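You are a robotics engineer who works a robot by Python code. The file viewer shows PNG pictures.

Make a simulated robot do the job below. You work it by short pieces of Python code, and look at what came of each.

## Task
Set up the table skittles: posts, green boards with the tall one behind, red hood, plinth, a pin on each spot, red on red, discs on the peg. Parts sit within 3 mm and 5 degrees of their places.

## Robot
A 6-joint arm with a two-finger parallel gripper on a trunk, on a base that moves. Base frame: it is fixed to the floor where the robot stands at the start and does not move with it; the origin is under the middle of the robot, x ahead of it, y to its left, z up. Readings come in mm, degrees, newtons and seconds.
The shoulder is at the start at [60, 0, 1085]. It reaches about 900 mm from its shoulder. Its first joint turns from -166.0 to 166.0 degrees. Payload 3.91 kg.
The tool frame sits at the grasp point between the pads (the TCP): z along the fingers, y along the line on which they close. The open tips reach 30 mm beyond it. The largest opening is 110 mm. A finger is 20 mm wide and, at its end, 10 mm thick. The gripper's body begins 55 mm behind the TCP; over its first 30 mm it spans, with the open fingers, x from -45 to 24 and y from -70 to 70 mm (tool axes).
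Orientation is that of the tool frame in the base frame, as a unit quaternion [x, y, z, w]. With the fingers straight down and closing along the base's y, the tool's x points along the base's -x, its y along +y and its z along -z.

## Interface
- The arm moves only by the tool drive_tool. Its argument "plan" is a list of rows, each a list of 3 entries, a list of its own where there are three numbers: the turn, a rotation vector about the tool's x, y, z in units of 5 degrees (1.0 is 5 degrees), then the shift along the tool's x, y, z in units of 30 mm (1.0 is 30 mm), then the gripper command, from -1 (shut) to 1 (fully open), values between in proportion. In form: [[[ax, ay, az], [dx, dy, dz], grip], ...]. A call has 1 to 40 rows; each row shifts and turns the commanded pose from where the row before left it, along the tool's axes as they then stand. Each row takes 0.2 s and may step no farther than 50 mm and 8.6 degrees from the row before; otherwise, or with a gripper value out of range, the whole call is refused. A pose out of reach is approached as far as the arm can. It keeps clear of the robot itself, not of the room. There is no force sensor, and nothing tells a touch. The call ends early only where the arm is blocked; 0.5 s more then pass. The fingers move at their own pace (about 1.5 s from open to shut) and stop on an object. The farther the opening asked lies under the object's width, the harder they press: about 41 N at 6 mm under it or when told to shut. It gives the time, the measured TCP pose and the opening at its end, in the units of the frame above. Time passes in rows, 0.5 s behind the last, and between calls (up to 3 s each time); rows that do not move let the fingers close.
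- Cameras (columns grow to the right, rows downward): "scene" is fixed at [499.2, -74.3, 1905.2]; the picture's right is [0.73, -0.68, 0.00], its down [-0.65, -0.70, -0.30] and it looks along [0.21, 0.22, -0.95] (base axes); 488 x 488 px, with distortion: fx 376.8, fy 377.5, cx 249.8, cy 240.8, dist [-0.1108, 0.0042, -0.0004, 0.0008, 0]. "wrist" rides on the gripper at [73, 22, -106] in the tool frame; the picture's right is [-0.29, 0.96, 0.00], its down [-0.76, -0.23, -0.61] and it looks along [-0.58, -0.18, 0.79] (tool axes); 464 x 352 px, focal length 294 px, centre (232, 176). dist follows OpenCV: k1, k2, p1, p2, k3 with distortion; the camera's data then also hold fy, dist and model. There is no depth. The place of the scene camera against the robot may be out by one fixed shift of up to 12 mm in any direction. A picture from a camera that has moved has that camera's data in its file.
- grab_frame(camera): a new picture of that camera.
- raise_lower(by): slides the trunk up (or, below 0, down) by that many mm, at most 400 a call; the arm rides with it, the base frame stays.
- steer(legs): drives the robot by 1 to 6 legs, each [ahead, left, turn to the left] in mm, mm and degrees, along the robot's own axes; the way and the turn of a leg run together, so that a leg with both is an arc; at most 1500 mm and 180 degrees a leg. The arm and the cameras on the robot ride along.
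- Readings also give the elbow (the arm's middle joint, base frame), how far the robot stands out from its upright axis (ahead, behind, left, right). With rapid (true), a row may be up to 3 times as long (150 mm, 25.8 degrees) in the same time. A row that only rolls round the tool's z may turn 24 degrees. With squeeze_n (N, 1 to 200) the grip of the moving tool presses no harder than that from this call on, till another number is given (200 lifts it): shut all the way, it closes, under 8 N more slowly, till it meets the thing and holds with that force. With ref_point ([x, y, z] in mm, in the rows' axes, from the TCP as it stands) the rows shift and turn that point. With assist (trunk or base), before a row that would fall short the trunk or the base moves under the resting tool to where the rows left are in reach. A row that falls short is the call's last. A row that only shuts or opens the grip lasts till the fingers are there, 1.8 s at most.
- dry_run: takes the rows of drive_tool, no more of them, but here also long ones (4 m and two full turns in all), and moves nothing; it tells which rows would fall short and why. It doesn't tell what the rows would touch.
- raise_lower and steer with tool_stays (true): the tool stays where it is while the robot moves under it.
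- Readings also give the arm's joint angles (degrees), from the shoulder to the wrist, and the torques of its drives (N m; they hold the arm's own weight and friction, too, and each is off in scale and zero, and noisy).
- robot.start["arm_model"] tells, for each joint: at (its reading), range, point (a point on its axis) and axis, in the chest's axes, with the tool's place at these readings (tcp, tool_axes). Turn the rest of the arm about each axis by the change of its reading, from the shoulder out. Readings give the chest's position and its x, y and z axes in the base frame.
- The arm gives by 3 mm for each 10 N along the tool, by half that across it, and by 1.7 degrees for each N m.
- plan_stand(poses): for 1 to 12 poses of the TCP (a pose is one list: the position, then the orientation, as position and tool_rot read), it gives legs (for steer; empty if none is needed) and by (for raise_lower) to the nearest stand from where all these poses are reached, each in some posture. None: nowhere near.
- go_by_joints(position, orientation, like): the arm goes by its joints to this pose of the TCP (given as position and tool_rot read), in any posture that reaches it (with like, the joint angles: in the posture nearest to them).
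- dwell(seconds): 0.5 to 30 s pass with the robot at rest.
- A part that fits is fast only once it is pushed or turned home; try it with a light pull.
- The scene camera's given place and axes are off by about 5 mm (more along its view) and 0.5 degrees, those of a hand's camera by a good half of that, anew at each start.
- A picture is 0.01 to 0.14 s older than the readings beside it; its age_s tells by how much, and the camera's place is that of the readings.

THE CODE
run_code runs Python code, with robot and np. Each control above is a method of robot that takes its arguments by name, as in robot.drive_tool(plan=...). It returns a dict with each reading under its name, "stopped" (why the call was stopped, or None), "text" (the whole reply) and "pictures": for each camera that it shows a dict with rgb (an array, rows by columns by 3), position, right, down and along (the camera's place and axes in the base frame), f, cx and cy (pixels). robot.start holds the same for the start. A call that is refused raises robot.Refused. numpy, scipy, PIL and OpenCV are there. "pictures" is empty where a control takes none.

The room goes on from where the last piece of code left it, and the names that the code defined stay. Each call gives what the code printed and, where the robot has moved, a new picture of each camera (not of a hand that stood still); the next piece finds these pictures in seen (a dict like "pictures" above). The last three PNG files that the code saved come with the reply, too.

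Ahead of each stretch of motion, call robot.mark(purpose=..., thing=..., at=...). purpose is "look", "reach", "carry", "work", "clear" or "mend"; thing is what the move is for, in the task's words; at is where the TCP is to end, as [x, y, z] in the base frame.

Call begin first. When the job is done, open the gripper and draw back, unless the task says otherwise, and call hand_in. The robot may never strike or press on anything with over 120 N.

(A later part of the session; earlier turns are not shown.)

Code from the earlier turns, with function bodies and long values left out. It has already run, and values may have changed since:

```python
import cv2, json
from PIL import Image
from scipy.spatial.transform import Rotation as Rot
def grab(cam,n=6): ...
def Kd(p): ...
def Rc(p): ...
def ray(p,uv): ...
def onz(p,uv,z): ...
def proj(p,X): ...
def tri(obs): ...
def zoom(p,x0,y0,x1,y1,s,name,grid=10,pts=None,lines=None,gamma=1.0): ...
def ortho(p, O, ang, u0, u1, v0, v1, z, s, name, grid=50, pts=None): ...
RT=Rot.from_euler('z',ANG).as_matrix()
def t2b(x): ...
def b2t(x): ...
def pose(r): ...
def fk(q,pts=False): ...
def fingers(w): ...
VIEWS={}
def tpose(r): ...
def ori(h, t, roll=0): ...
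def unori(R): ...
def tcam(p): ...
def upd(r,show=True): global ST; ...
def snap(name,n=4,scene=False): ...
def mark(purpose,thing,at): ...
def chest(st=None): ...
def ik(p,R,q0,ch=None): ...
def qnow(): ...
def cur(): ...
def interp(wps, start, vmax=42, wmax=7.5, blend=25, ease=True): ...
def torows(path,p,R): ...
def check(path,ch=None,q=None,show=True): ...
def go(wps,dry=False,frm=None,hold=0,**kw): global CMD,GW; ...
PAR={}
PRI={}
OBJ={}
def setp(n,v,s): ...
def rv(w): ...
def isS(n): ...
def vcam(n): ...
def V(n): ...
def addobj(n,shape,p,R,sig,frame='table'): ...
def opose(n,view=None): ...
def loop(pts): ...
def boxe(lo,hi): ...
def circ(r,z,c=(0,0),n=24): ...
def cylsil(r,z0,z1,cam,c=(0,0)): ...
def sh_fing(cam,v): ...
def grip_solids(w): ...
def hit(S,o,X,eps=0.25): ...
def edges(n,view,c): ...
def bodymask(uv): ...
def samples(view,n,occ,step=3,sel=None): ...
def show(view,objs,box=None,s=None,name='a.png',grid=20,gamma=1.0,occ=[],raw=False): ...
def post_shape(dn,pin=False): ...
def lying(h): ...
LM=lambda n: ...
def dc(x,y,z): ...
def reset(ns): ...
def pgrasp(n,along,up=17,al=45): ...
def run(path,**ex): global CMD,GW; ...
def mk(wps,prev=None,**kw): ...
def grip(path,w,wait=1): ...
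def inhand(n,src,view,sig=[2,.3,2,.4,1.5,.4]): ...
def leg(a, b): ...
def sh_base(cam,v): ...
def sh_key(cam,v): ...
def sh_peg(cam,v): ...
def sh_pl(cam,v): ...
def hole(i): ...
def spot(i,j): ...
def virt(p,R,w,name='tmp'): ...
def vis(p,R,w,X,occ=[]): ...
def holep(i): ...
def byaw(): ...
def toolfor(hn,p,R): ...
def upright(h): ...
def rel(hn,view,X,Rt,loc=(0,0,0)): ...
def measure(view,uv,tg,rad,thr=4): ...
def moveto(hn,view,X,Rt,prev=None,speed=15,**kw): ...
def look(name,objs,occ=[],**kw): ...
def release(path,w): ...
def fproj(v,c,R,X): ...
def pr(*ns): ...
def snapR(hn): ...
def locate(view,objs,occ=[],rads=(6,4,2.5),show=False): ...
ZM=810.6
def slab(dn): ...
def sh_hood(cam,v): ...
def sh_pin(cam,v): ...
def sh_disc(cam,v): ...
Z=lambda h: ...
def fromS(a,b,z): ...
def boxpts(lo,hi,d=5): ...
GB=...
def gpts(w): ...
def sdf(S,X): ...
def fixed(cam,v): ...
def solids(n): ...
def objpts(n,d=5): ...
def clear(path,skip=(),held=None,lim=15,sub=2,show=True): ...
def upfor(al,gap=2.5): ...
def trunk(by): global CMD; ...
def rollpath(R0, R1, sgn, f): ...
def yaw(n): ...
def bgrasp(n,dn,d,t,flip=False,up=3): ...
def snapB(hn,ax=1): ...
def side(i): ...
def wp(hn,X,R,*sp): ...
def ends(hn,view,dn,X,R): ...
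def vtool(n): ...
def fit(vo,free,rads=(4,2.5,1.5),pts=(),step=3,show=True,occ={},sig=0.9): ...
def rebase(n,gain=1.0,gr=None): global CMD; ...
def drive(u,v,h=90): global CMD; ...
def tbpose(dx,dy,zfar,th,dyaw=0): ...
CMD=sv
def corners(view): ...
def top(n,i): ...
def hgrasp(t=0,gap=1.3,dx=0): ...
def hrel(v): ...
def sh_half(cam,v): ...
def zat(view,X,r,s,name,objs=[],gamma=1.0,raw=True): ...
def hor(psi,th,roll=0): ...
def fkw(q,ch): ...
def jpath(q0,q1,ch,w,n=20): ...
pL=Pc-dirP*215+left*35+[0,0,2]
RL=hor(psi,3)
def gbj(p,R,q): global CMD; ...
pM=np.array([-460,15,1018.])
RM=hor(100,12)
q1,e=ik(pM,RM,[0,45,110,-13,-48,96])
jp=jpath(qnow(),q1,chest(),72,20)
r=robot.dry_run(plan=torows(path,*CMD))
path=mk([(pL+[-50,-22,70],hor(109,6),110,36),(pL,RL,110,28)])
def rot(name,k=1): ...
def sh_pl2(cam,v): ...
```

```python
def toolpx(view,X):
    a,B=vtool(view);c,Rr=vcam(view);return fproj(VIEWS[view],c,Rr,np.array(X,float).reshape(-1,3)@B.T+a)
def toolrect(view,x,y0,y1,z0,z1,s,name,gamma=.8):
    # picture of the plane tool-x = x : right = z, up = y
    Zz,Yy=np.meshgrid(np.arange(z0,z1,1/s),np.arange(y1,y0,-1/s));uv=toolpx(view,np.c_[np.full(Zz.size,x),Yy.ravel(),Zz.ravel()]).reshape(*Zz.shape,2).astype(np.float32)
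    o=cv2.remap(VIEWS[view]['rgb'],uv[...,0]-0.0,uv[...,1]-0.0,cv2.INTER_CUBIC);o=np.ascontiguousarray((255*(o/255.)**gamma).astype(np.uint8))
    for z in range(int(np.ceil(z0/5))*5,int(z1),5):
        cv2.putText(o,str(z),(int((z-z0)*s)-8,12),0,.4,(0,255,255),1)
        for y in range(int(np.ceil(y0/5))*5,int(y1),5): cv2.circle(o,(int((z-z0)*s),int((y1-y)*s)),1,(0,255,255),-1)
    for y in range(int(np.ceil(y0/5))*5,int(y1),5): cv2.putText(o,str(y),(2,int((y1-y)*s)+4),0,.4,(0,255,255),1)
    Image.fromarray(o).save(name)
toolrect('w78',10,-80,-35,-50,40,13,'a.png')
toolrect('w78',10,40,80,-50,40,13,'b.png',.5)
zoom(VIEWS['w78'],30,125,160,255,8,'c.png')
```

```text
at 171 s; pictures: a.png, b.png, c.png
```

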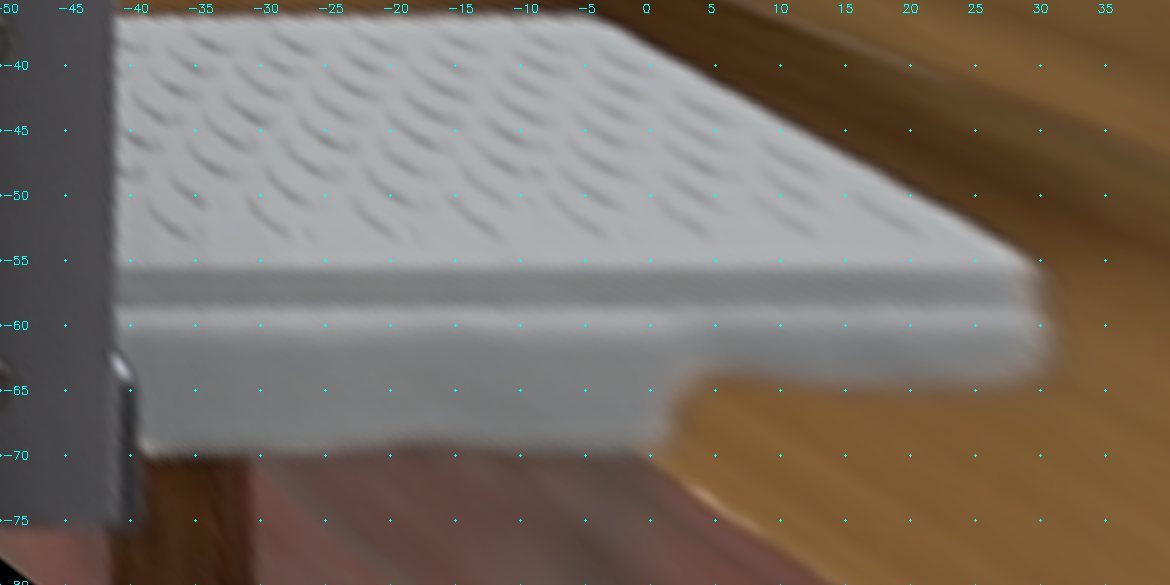

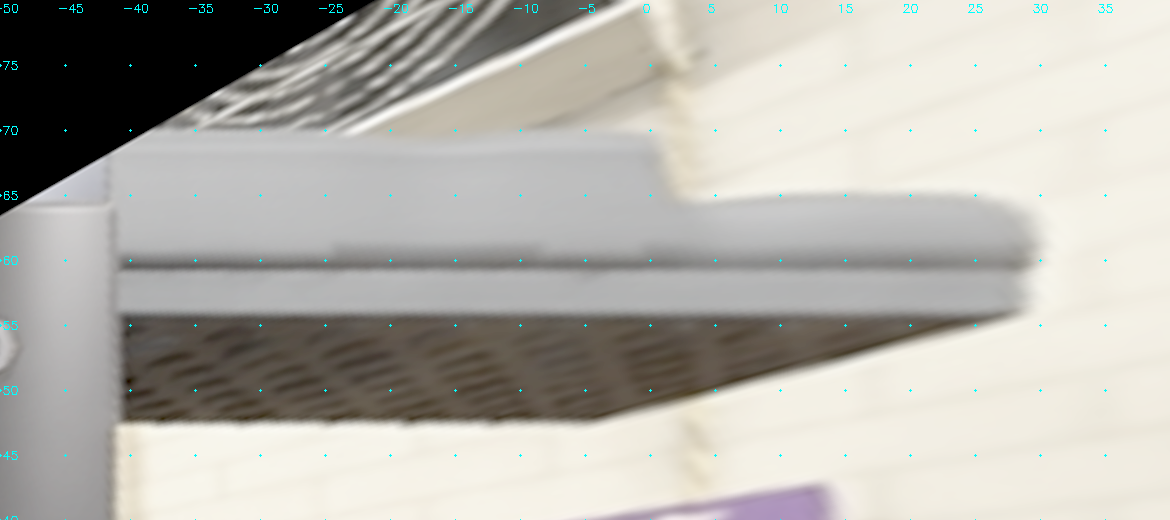

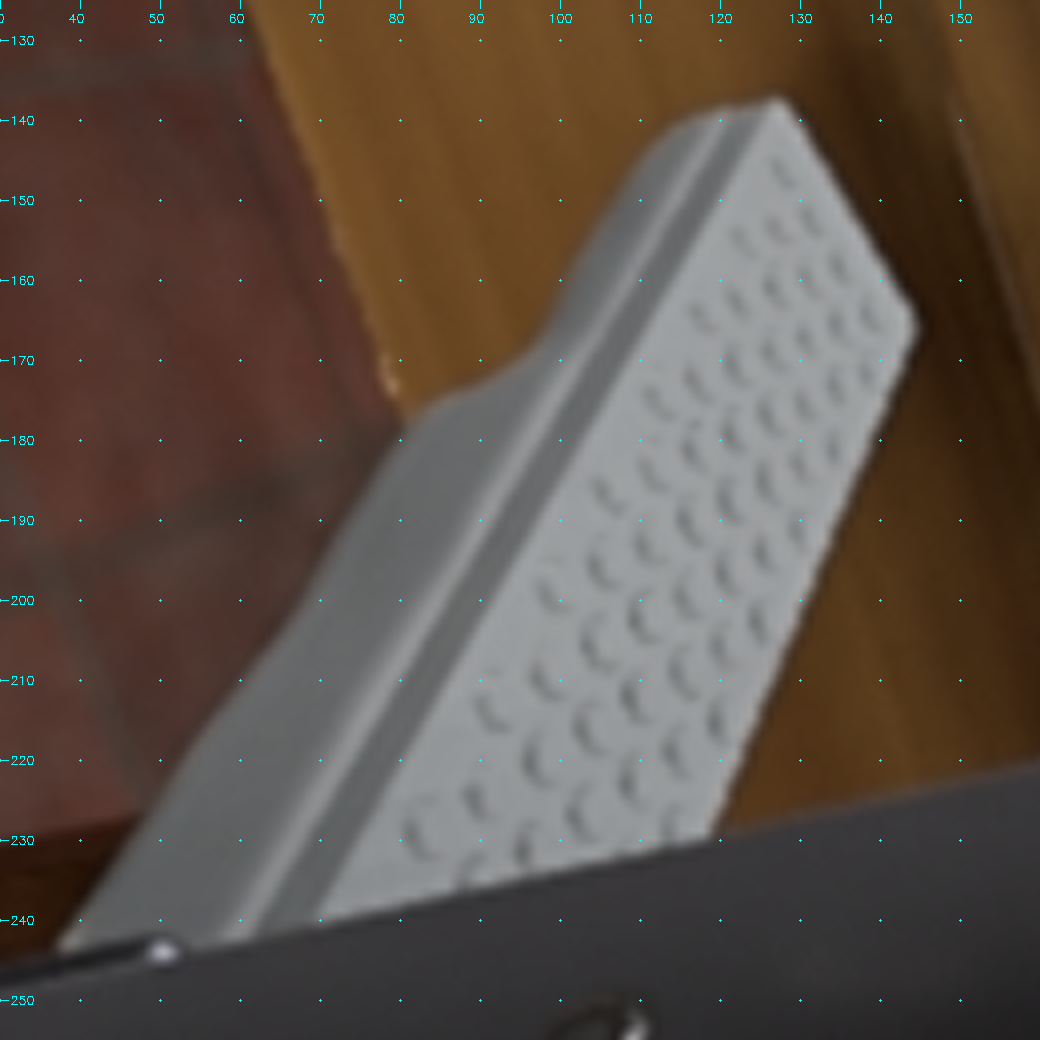

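```python
def gpts(w):
    F=[]
    for s in(-1,1):
        for t,z0,z1 in((10,1,30),(15,-55,1)):
            y=sorted([s*w/2,s*(w/2+t)]);F.append(boxpts([-10,y[0],z0],[10,y[1],z1],4))
    return dict(GB,fing=np.concatenate(F))
PAR['dF'][:]=[39.6,21.5,9.8,69.2]
Pc=opose('P')[0];psi=yaw('P')+135;dirP=Z(psi)@[1,0,0];left=Z(psi+90)@[1,0,0];HD=69.2*2**.5
TIP=np.array([0,-55.4,30.])
def entry(d,z,th=12.5):
    R=hor(psi,th);t=Pc+dirP*(d-HD);t[2]=z;return t-R@TIP,R
pE,RE=entry(-10,826);print(pE)
path=mk([(np.array([-212,-42,900.]),hor(psi,9),110,32),(pE+[0,0,10]-dirP*14,RE,110,32),(pE,RE,110,15)])
check(path);clear(path,lim=30)
mark('reach','plinth',entry(28,821.2)[0])
run(path)
look('w79',['P'],scene=True)
def tiprel(v):
    a,B=vtool(v);t=a+B@TIP;p,R=opose('P');print('tip d %.2f left %.2f ztop %.2f (under plate %.2f) bottom-mat %.2f'%((t-p)@dirP+HD,(t-p)@left,t[2],p[2]-9.8-t[2],(a+B@[0,-65.1,30])[2]-(p[2]-21.3)),'step',round((a+B@[0,-70.1,1])[2]-(p[2]-21.3),2),'roll',np.degrees(B[2,0]).round(2))
tiprel('w79')
show('w79',['P'],box=[60,0,330,260],s=4,name='a.png',gamma=.7);rot('a.png')
```

```text
[-218.25   30.86  886.58]
rows 7 ik err 0.01 margin [107.  41.  48.  83.  30.  65.] max step [3. 6. 3. 2. 3. 4.] end [ 44.  66.  97. -73. -72. 107.]
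clear: [(('fing', 'X'), (6.0, 6)), (('fing', 'P'), (10.1, 6))]
t 172.9 stop None | p [-217.66   33.17  886.3 ] ori [23.77 -0.06 77.58] w 110.2 | q [44.4, 65.7, 0.0, 96.6, -72.9, -71.7, 107.2] | base [-413.42 -494.5 ] 89.9 sh z 1084.4
   meas-cmd [ 0.59  2.31 -0.28] [0.05 0.09 0.15] tq [-0.09, -19.03, -0.18, -1.0, 0.33, -1.23, -0.01]
w79 corr [ 0.7   0.2  -0.93  0.04  0.02 -0.01] est-cmd [-0.71  0.92 -0.87] [ 0.15 -0.02  0.2 ]
tip d -8.73 left 0.25 ztop 825.17 (under plate -3.18) bottom-mat 5.21 step 6.54 roll -0.08
at 173 s; pictures: scene, wrist, a.png
```

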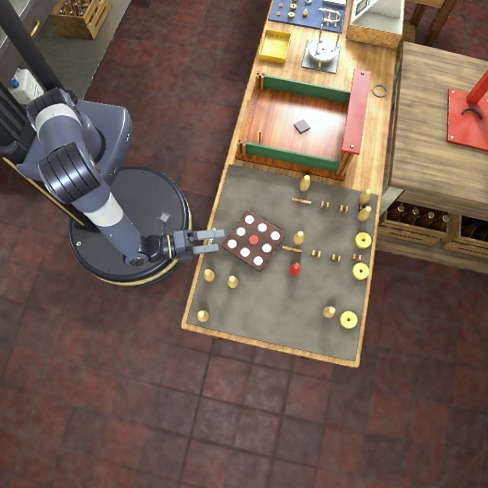

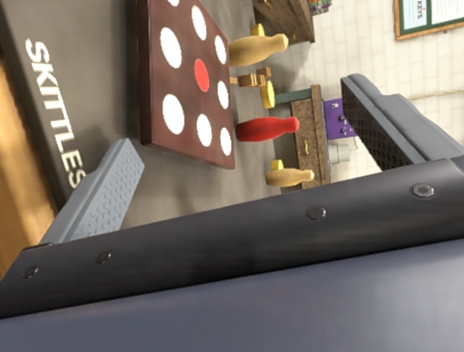

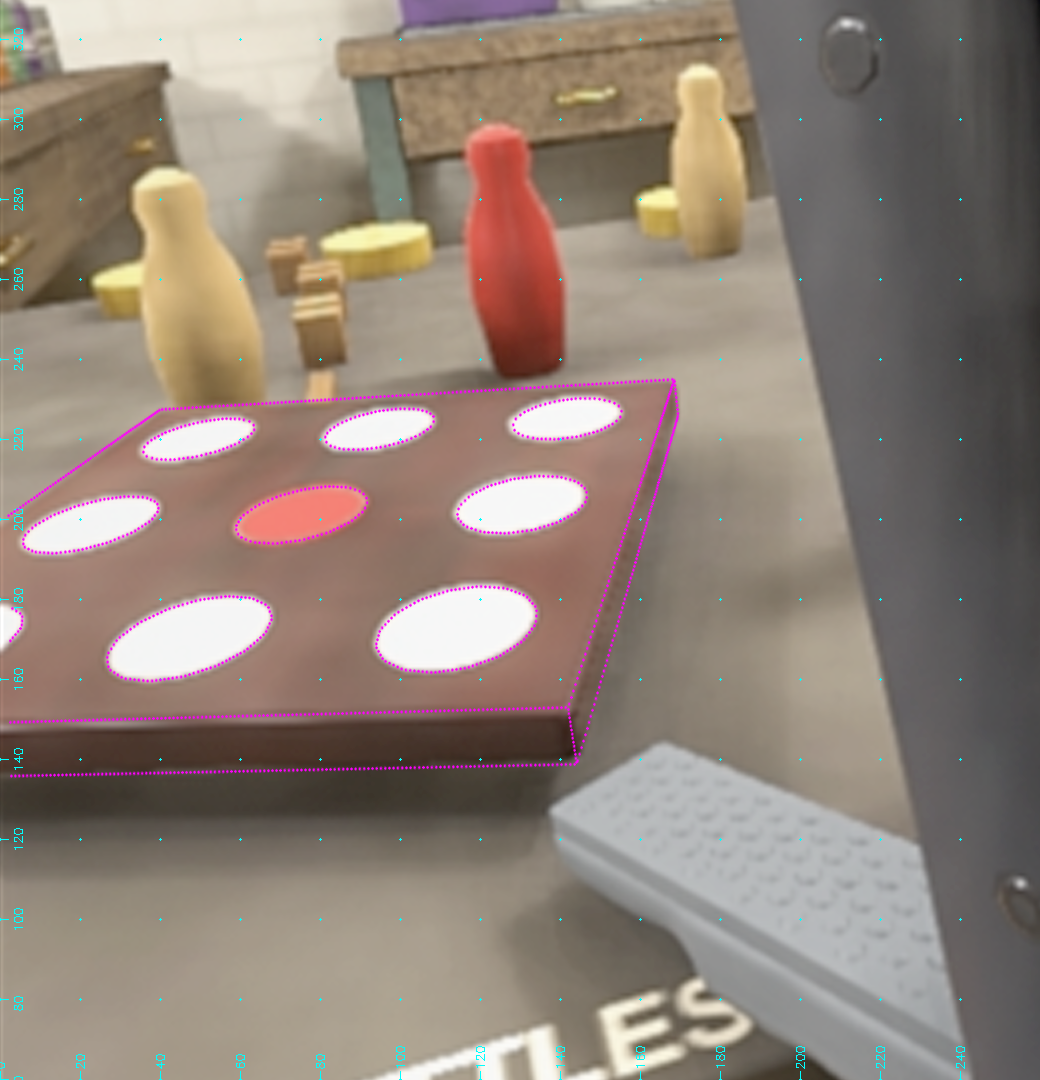

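```python
rebase('w79',0.9,0.5)
p1,R1=entry(-5,820.9);p2,_=entry(4,820.9)
run(mk([(p1,R1,110,4),(p2,R1,110,6)],ease=False))
look('w80',[],scene=True)
fit({'w80':['P']},['v_w80'],rads=(4,2.5,1.5))
tiprel('w80');print(vtool('w80')[0]-CMD[0])
show('w80',['P'],box=[60,60,260,260],s=5,name='a.png',gamma=.7);rot('a.png')
```

```text
rebase 0.9 [-0.71  0.92 -0.87] [ 0.15 -0.02  0.2 ]
t 173.7 stop None | p [-223.5    43.02  882.8 ] ori [23.74 -0.03 77.46] w 110.2 | q [42.7, 66.5, 0.0, 95.4, -71.3, -71.0, 107.5] | base [-413.42 -494.5 ] 89.9 sh z 1084.4
   meas-cmd [ 0.36 -0.66  1.32] [-0.05  0.01  0.12] tq [-0.07, -19.84, -0.13, -0.76, 0.3, -1.31, 0.01]
w80 corr [ 0.36 -0.45 -0.03  0.    0.    0.  ] est-cmd [-0.   -0.21  1.35] [ 0.08 -0.05  0.11]
res {'w80': (346, 0.54)}
  v_w80 [ 1.12 -1.99 -1.78 -0.01 -0.03 -0.01] +- [0.18 0.33 0.24 0.06 0.07 0.07] 
tip d 2.13 left -0.06 ztop 820.52 (under plate 1.47) bottom-mat 0.56 step 1.94 roll -0.09
[ 0.76 -1.75 -0.39]
at 174 s; pictures: scene, wrist, a.png
```

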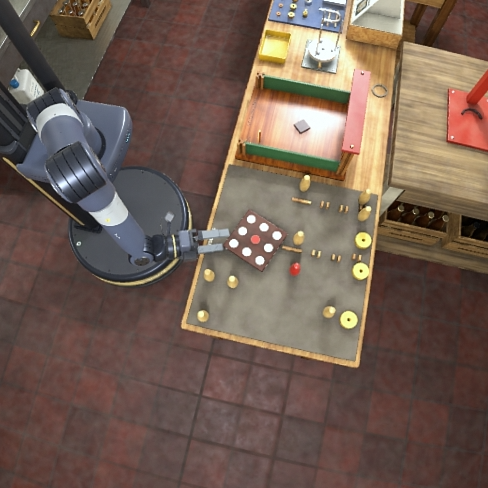

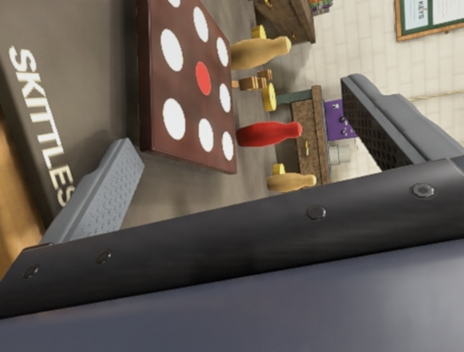

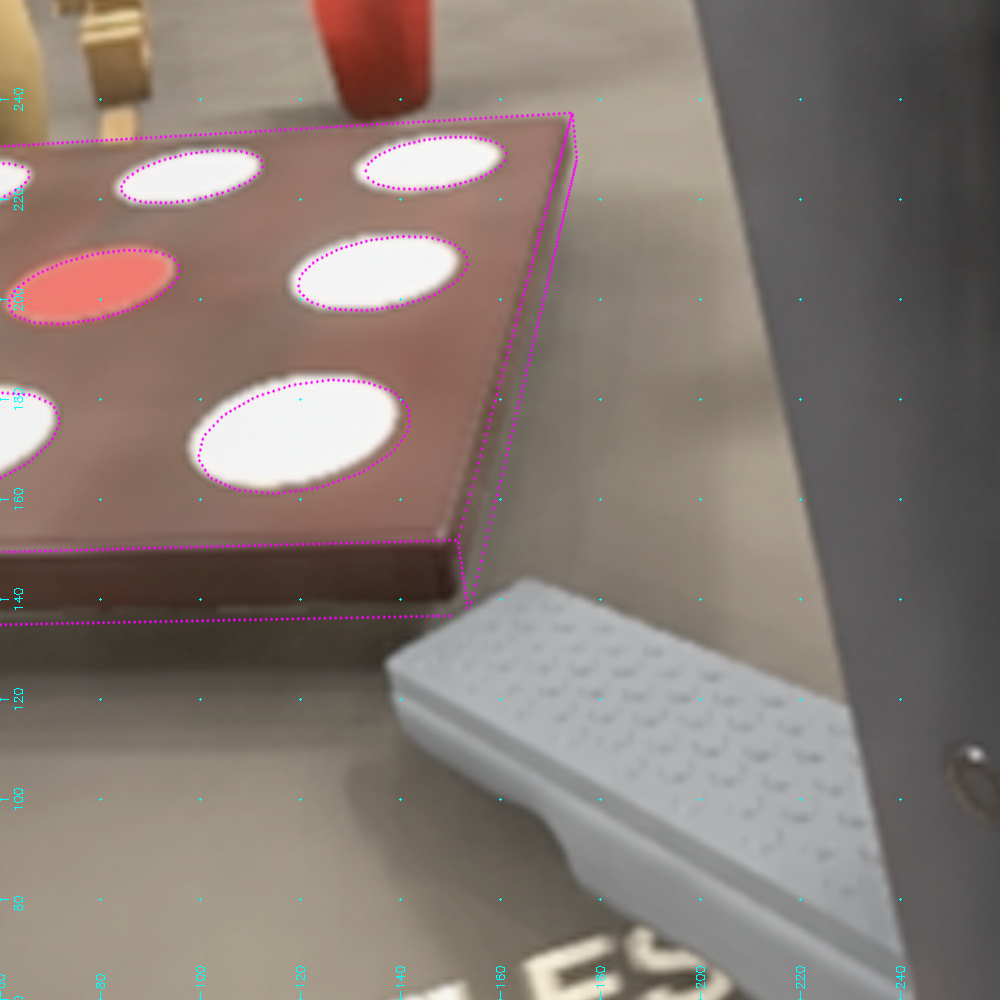

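```python
p_old,R_old=opose('P')
addobj('P0',sh_pl2,p_old,R_old,[.1,.1,.1,0,0,.05])
OBJ['P']['p'],OBJ['P']['R']=p_old+dirP*5,R_old;setp('P',np.zeros(6),np.array([4,4,.01,0,0,2]))
# tie the pins to the first view, then place the second view by them
for n in('n1','nr','n2'): print(n,opose(n)[0],PRI[n][1])
fit({'w79':['n1','nr','n2']},['n1','nr','n2'],rads=(3,2,1.5),occ={'w79':['P0']})
PAR['v_w80'][:]=PRI['v_w80'][0]
locate('w80',['n1','nr','n2'],occ=['P'],show=True)
fit({'w80':['P']},['P'],rads=(5,3,2,1.5))
fit({'w80':['P','n1','nr','n2']},['P','v_w80'],rads=(2,1.5))
print(opose('P')[0]-p_old,yaw('P'));tiprel('w80');print(vtool('w80')[0]-CMD[0])
show('w80',['P'],box=[110,110,190,190],s=12,name='a.png',gamma=.6);rot('a.png')
show('w79',['P0'],box=[110,110,190,190],s=12,name='b.png',gamma=.6);rot('b.png')
```

```text
n1 [-298.23  274.33  810.6 ] [4. 4. 0. 0. 0. 0.]
nr [-203.98  280.27  810.6 ] [4. 4. 0. 0. 0. 0.]
n2 [-104.67  395.28  810.6 ] [4. 4. 0. 0. 0. 0.]
res {'w79': (140, 0.18)}
  n1 [0.78 0.05 0.   0.   0.   0.  ] +- [0.37 2.07 0.   0.   0.   0.  ] -> p [-298.25  272.21  810.6 ]
  nr [0.24 2.37 0.   0.   0.   0.  ] +- [0.26 1.3  0.   0.   0.   0.  ] -> p [-204.7   278.86  810.6 ]
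  n2 [-0.26  0.77  0.    0.    0.    0.  ] +- [0.7  2.15 0.   0.   0.   0.  ] -> p [-105.75  394.67  810.6 ]
res {'w80': (134, 0.23)}
  v_w80 [-0.08 -0.57 -0.51 -0.04 -0.    0.04] +- [0.3  0.45 0.32 0.07 0.07 0.06] 
res {'w80': (387, 0.31)}
  P [ 0.09  0.57  0.    0.    0.   -0.12] +- [0.09 0.12 0.01 0.   0.   0.1 ] -> p [-270.32  150.68  831.79]
res {'w80': (523, 0.29)}
  P [ 0.12  0.57 -0.    0.    0.   -0.06] +- [0.22 0.51 0.01 0.   0.   0.12] -> p [-270.29  150.69  831.79]
  v_w80 [-0.07 -0.68 -0.76  0.05  0.01  0.04] +- [0.3  0.44 0.23 0.05 0.06 0.06] 
[-1.88  5.16 -0.  ] -21.43503183709985
tip d -1.59 left 0.88 ztop 821.56 (under plate 0.43) bottom-mat 1.59 step 2.93 roll -0.09
[-0.44 -0.44  0.62]
at 174 s; pictures: a.png, b.png
```

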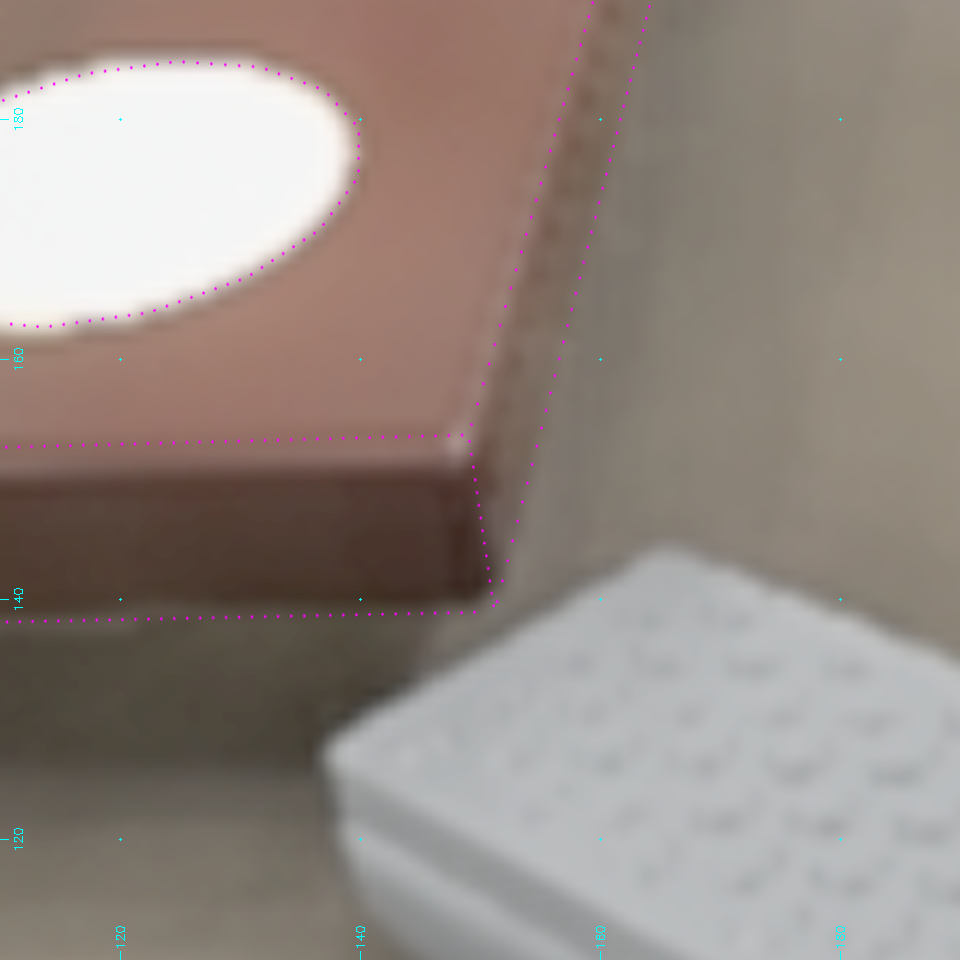

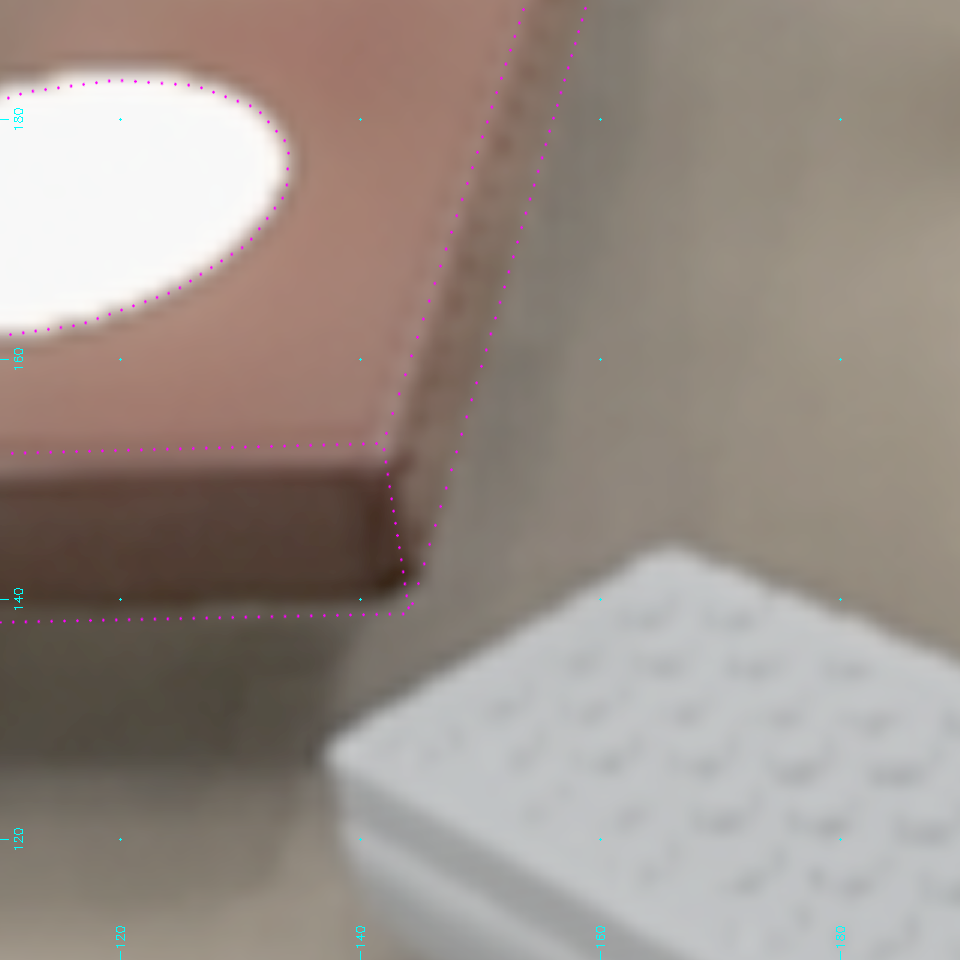

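```python
Pc=opose('P')[0];psi_=yaw('P')+135
p1=CMD[0]+[0,0,-2.3]-dirP*0.5;p2=p1+dirP*8.5-left*0.6
run(mk([(p1,CMD[1],110,4),],ease=False)+[(p1,CMD[1],110)]+[(p1+(p2-p1)*t,CMD[1],110) for t in(.5,1)])
look('w81',['n1','nr','n2'],occ=['P'],scene=True)
p_old=opose('P')[0].copy()
PRI['P']=(PAR['P'].copy(),np.array([4,4,.01,.01,.01,2]))
fit({'w81':['P']},['P'],rads=(6,4,2,1.5))
fit({'w81':['P','n1','nr','n2']},['P','v_w81'],rads=(2,1.5))
print(opose('P')[0]-p_old,yaw('P'));tiprel('w81');print(vtool('w81')[0]-CMD[0])
show('w81',['P'],box=[100,110,190,200],s=10,name='a.png',gamma=.6);rot('a.png')
```

```text
t 174.9 stop None | p [-224.95   49.37  880.4 ] ori [23.74 -0.03 77.46] w 109.5 | q [41.8, 66.9, 0.0, 94.6, -70.6, -70.5, 107.8] | base [-413.48 -494.58] 89.9 sh z 1084.4
   meas-cmd [ 1.57 -1.89  1.22] [-0.05  0.01  0.12] tq [-1.66, -18.78, -0.15, -0.94, 0.22, -0.94, 0.04]
w81 corr [-0.7  -0.7   0.48  0.02 -0.01  0.07] est-cmd [ 0.56 -1.36  0.84] [-0.11 -0.06  0.14]
res {'w81': (396, 0.31)}
  P [ 0.09  0.78 -0.   -0.   -0.   -0.05] +- [0.09 0.11 0.01 0.01 0.01 0.1 ] -> p [-270.33  150.89  831.79]
res {'w81': (529, 0.28)}
  P [ 0.1   0.65 -0.   -0.   -0.   -0.01] +- [0.22 0.5  0.01 0.01 0.01 0.12] -> p [-270.32  150.76  831.79]
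  v_w81 [-0.69 -0.78  0.2   0.11  0.    0.07] +- [0.29 0.44 0.22 0.05 0.06 0.06] 
[-0.03  0.07 -0.  ] -21.385167655907896
tip d 4.85 left -0.19 ztop 819.15 (under plate 2.84) bottom-mat -0.81 step 0.6 roll -0.03
[ 0.57 -1.45  0.56]
at 175 s; pictures: scene, wrist, a.png
```

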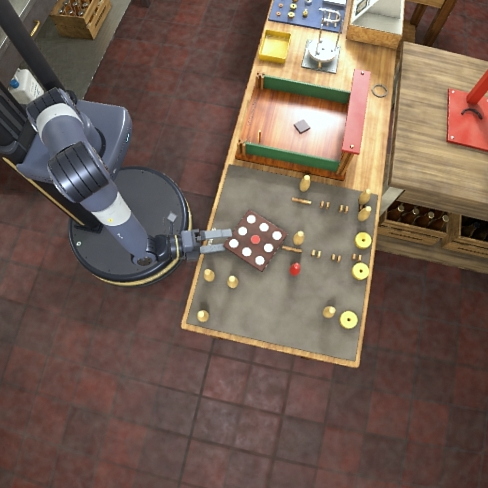

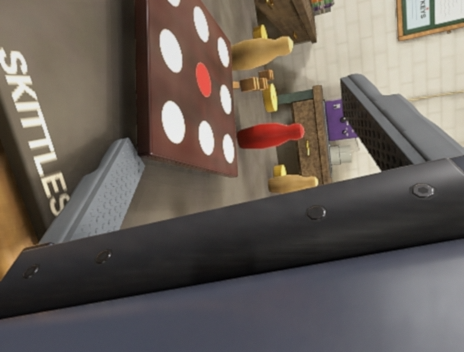

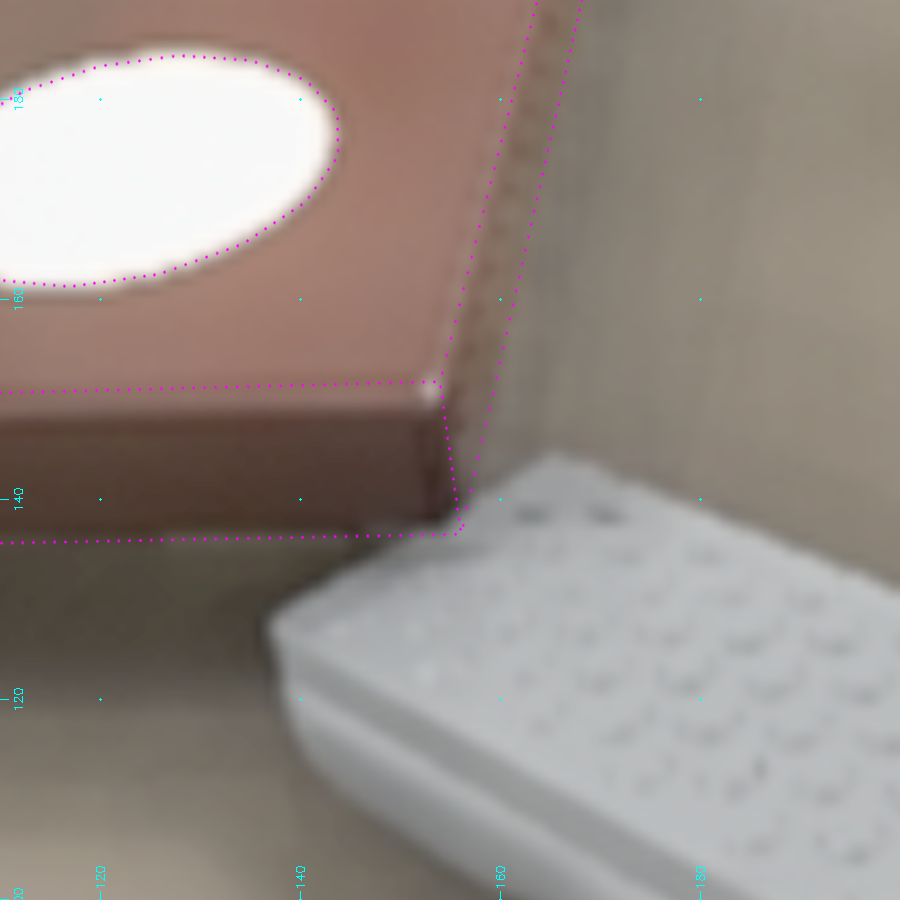

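```python
p1=CMD[0]+dirP*3+[0,0,1.2];p2=CMD[0]+dirP*23+[0,0,1.5]
run(mk([(p1,CMD[1],110,6),(p2,CMD[1],110,7)],ease=False))
look('w82',['n1','nr','n2'],occ=['P'],scene=True)
p_old,R_old=opose('P');OBJ['P']['p'],OBJ['P']['R']=p_old+[0,0,1],rv(-left*-1.2)@R_old;setp('P',np.zeros(6),np.array([6,6,2,2,2,2]))
fit({'w82':['P']},['P'],rads=(10,6,4,2,1.5))
fit({'w82':['P','n1','nr','n2']},['P','v_w82'],rads=(2,1.5))
def inP(v,n='P'):
    a,B=vtool(v);p,R=opose(n,v);c=p+R@Z(135)@[-HD,0,0]+R@[0,0,-9.8];print('near corner underside in tool',B.T@(c-a),'tilt',np.degrees(Rot.from_matrix(R@Z(-yaw(n))).as_rotvec()))
print(opose('P')[0]-p_old,yaw('P'));inP('w82');print(vtool('w82')[0]-CMD[0])
show('w82',['P'],box=[100,20,260,230],s=5,name='a.png',gamma=.6);rot('a.png')
```

```text
t 176.4 stop None | p [-236.36   71.57  880.5 ] ori [23.82 -0.03 77.64] w 110.0 | q [38.8, 67.3, 0.0, 92.5, -68.2, -69.1, 109.1] | base [-413.42 -494.5 ] 89.9 sh z 1084.4
   meas-cmd [-0.63 -0.75 -0.18] [0.12 0.08 0.19] tq [0.02, -19.67, -0.06, -1.08, 0.36, -1.47, 0.0]
w82 corr [ 0.3  -0.76 -0.33 -0.01 -0.01 -0.02] est-cmd [-0.05  0.05 -0.11] [-0.   -0.01  0.11]
res {'w82': (265, 0.6)}
  P [ 3.47  6.6  -2.56  1.59  1.14  1.  ] +- [0.26 0.79 0.44 0.19 0.21 0.25] -> p [-266.85  157.36  830.23]
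res {'w82': (393, 0.41)}
  P [ 3.76  6.51 -2.52  1.54  0.95  0.69] +- [0.32 0.9  0.49 0.2  0.23 0.27] -> p [-266.56  157.27  830.27]
  v_w82 [ 0.31 -0.83 -0.27 -0.02 -0.01 -0.02] +- [0.27 0.45 0.3  0.07 0.07 0.07] 
[ 3.76  6.51 -1.52] -20.686481487387237
near corner underside in tool [ -6.96 -61.36   5.84] tilt [ 0.44  0.46 -0.  ]
[-0.04 -0.02 -0.05]
at 176 s; pictures: scene, wrist, a.png
```

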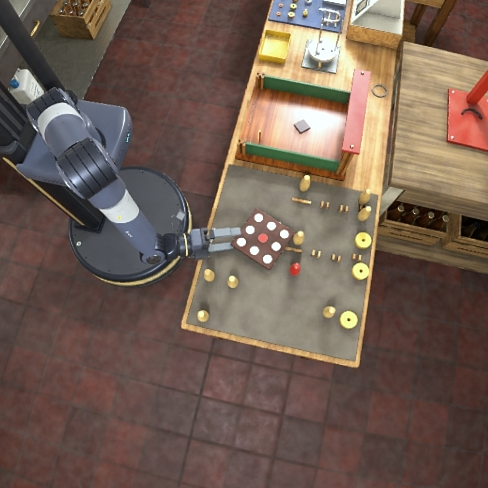

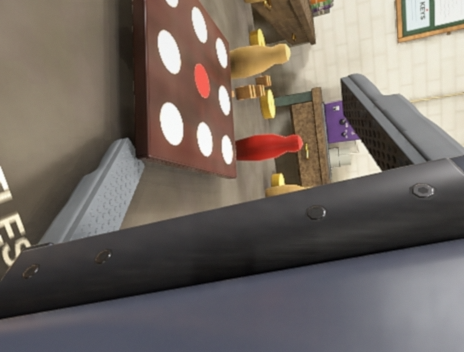

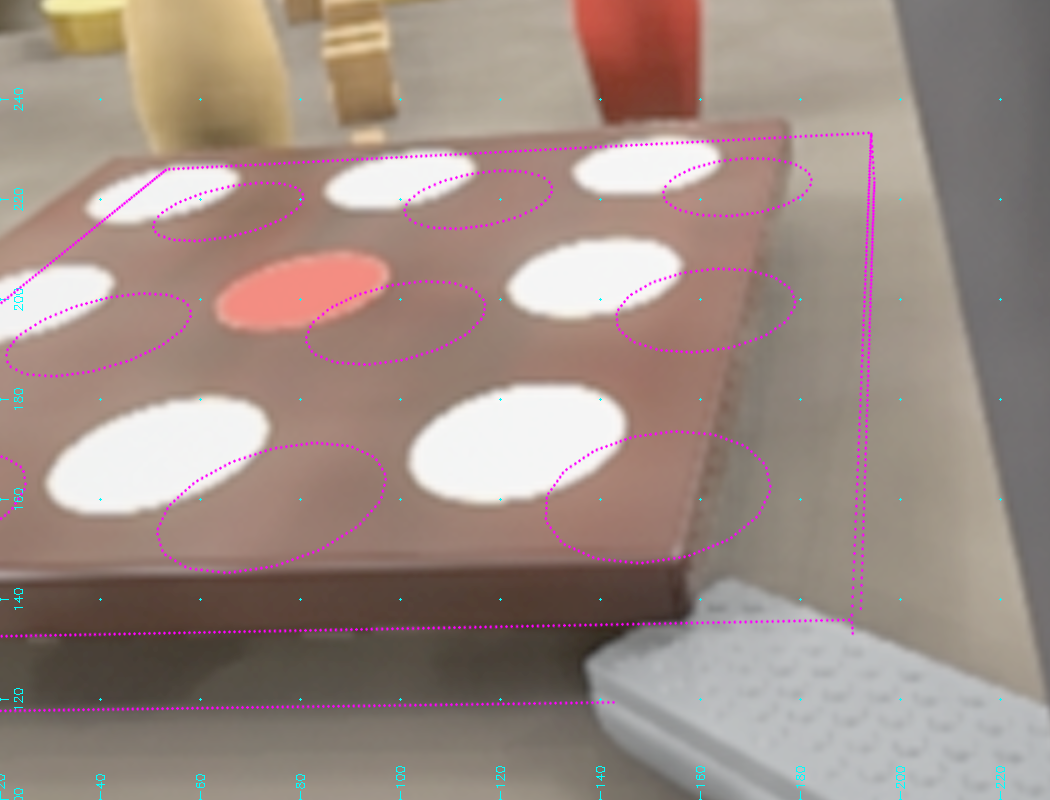

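```python
OBJ['P']['p'],OBJ['P']['R']=p_old+dirP*21+[0,0,.2],R_old;setp('P',np.zeros(6),np.array([6,6,1,1,1,2]))
fit({'w82':['P']},['P'],rads=(8,5,3,2,1.5))
fit({'w82':['P','n1','nr','n2']},['P','v_w82'],rads=(2,1.5))
print(opose('P')[0]-p_old,yaw('P'));inP('w82');print(vtool('w82')[0]-CMD[0])
show('w82',['P','n1'],box=[100,20,300,230],s=5,name='a.png',gamma=.6);rot('a.png')
p,R=opose('P')
for n in('n1','nr'): print(n,opose(n)[0],R.T@(opose(n)[0]-p))
print([R.T@(np.array([u,v,820.6])-p) for u in(-274,-262) for v in(232,)])
show('Sw82',['P','n1','nr'],box=[215,195,325,285],s=10,name='b.png')
c,Rr=vcam('w57');v57=dict(VIEWS['w57']);
ortho(V('w57'),[0,0],0,-340,-200,190,320,820.6,7,'c.png',grid=10)
```

```text
res {'w82': (396, 0.27)}
  P [-0.81  0.47  0.36 -0.54 -0.01 -0.12] +- [0.09 0.4  0.19 0.09 0.1  0.1 ] -> p [-279.54  170.47  832.35]
res {'w82': (508, 0.25)}
  P [-0.77  0.72  0.26 -0.6  -0.02 -0.05] +- [0.2  0.6  0.28 0.11 0.12 0.12] -> p [-279.5   170.72  832.25]
  v_w82 [ 0.32 -0.79 -0.34 -0.   -0.01 -0.02] +- [0.27 0.45 0.29 0.07 0.07 0.07] 
[-9.18 19.96  0.46] -21.435184750905467
near corner underside in tool [  0.78 -53.69  21.83] tilt [-0.61 -0.02 -0.  ]
[-0.04  0.02 -0.13]
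n1 [-298.25  272.21  810.6 ] [-54.62  87.82 -20.57]
nr [-204.7   278.86  810.6 ] [ 30.02 128.2  -20.52]
[array([-17.32,  59.16, -11.  ]), array([ -6.15,  63.55, -11.  ])]
at 176 s; pictures: a.png, b.png, c.png
```

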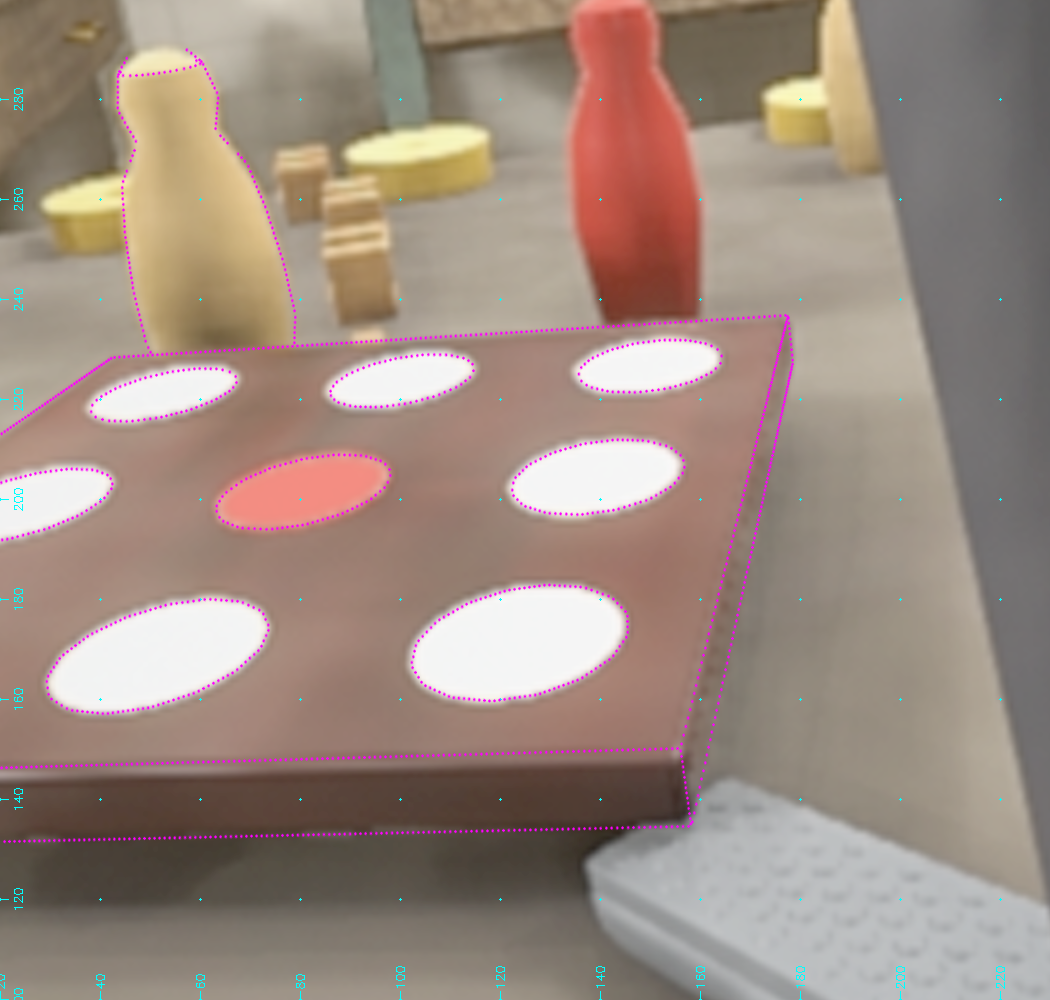

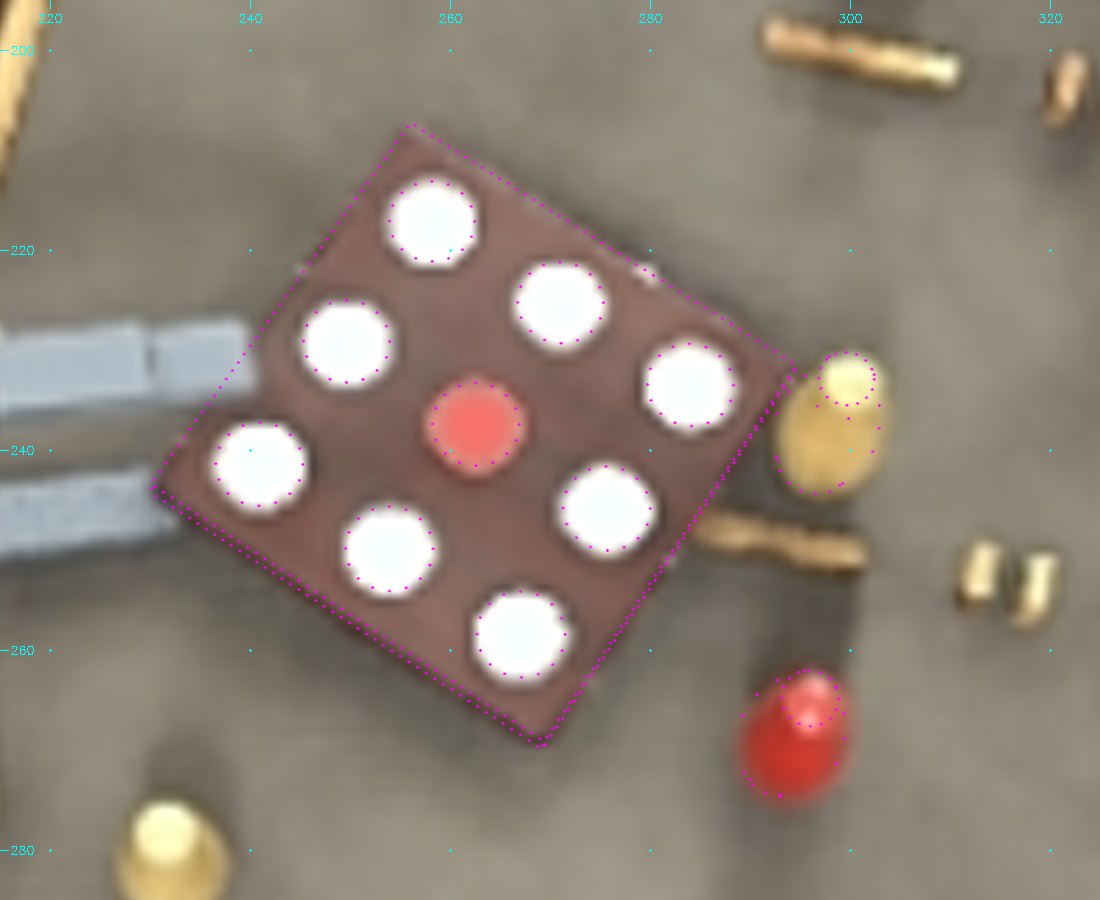

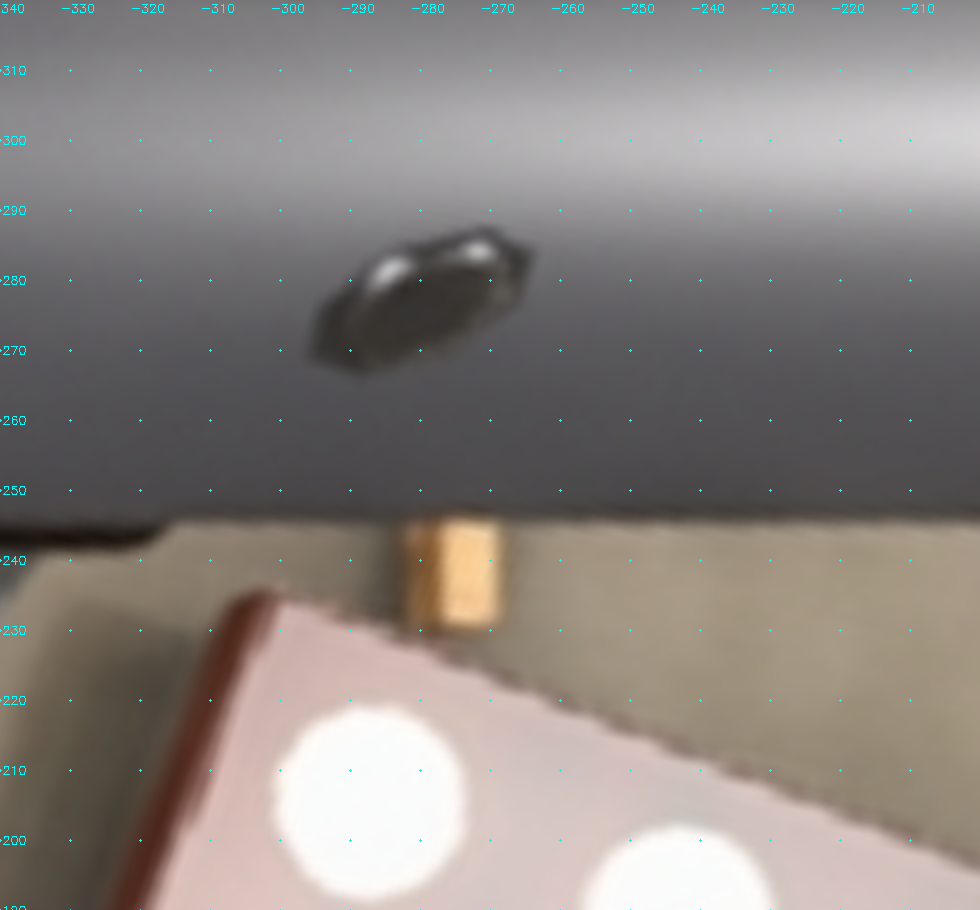

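```python
p,R=opose('P');Pc=p.copy();psi=yaw('P')+135;dirP=Z(psi)@[1,0,0];left=Z(psi+90)@[1,0,0]
piv=Pc+dirP*56;piv[2]=ZM
def pinch(piv,psi,al,th,w,zc=22):
    # tool pose that has the plate's near lower corner on the lower pad at tool z=zc, plinth tilted al about its far foot corner
    d=Z(psi)@[1,0,0];a=np.radians(al);c=piv-d*(154*np.cos(a)-11.6*np.sin(a))+[0,0,154*np.sin(a)+11.6*np.cos(a)]
    R=hor(psi,th);return c-R@[0,-w/2,zc],R
a,B=vtool('w82');e0=pinch(piv,psi,.3,12.45,110,21.8)[0]-CMD[0];print(e0,a-CMD[0])
ws=np.linspace(110,9.8,11)[1:];path=[]
for i,w in enumerate(ws):
    s=(i+1)/10;al=.3+13.7*s+1.6*np.sin(np.pi*s)*(1-s)*1.5;th=12.45+1.55*s
    q,Rq=pinch(piv,psi,al,th,w,22);path.append((q-e0*[1,1,1-s],Rq,w if i<9 else 0));print(w,al,path[-1][0]-CMD[0])
path=grip(path,0,wait=0)
check(path);clear([(x[0],x[1],max(x[2],10)) for x in path],skip=['P'],lim=20)
mark('mend','plinth',path[-1][0])
run(path)
look('w83',['n1','nr','n2'],occ=[],scene=True)
a,B=vtool('w83')
RPH=np.c_[[0,0,1.],[1,0,0],[0,1,0]]   # diagonal frame -> tool
print(np.linalg.det(RPH))
addobj('hP',sh_pl2,[0.5,4.9,22+HD],RPH@Z(-135),[3,1,4,4,3,4],'tool')
fit({'w83':['hP']},['hP'],rads=(8,5,3,2,1.5))
show('w83',['hP'],box=[150,0,350,230],s=5,name='a.png',gamma=.6);rot('a.png')
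```

```text
[-0.84 -0.02  0.73] [-0.04  0.02 -0.13]
99.98 2.3374767078498864 [ 0.24 -0.54  0.72]
89.96000000000001 4.168547684401549 [ 0.36 -0.83  0.83]
79.94 5.769148550549911 [ 0.48 -1.1   0.3 ]
69.92 7.1495213834650215 [ 0.61 -1.39 -0.81]
59.900000000000006 8.35 [ 0.75 -1.72 -2.42]
49.88 9.433014255643347 [ 0.91 -2.09 -4.34]
39.86 10.47249223594996 [ 1.07 -2.46 -6.38]
29.840000000000003 11.542136921100388 [ 1.22 -2.79 -8.34]
19.820000000000007 12.704164078649988 [  1.32  -3.03 -10.08]
9.8 14.0 [  1.36  -3.13 -11.49]
rows 11 ik err 0.01 margin [125.  50.  59.  96.  46.  63.] max step [0. 0. 0. 0. 0. 0.] end [ 39.  68.  92. -68. -68. 108.]
clear: [(('fing', 'X'), (5.7, 0)), (('house', 'X'), (7.9, 10))]
t 179.0 stop None | p [-232.73   67.86  870.  ] ori [23.77 -0.12 76.3 ] w 8.9 | q [39.2, 68.4, 0.0, 92.2, -68.8, -68.4, 108.7] | base [-413.42 -494.5 ] 89.9 sh z 1084.4
   meas-cmd [ 1.64 -1.34  0.81] [0.23 0.23 0.21] tq [0.25, -19.34, -0.34, -1.3, 0.26, -1.24, 0.09]
w83 corr [ 0.04 -0.19 -0.08 -0.03 -0.01  0.06] est-cmd [ 0.28 -0.98  0.09] [0.3  0.27 0.31]
1.0
res {'w83': (258, 0.19)}
  hP [ 0.76  0.08 -3.13  0.57 -0.82  0.07] +- [0.35 0.11 0.91 0.07 0.33 0.14] -> p [  1.26   4.98 116.73]
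at 179 s; pictures: scene, wrist, a.png
```

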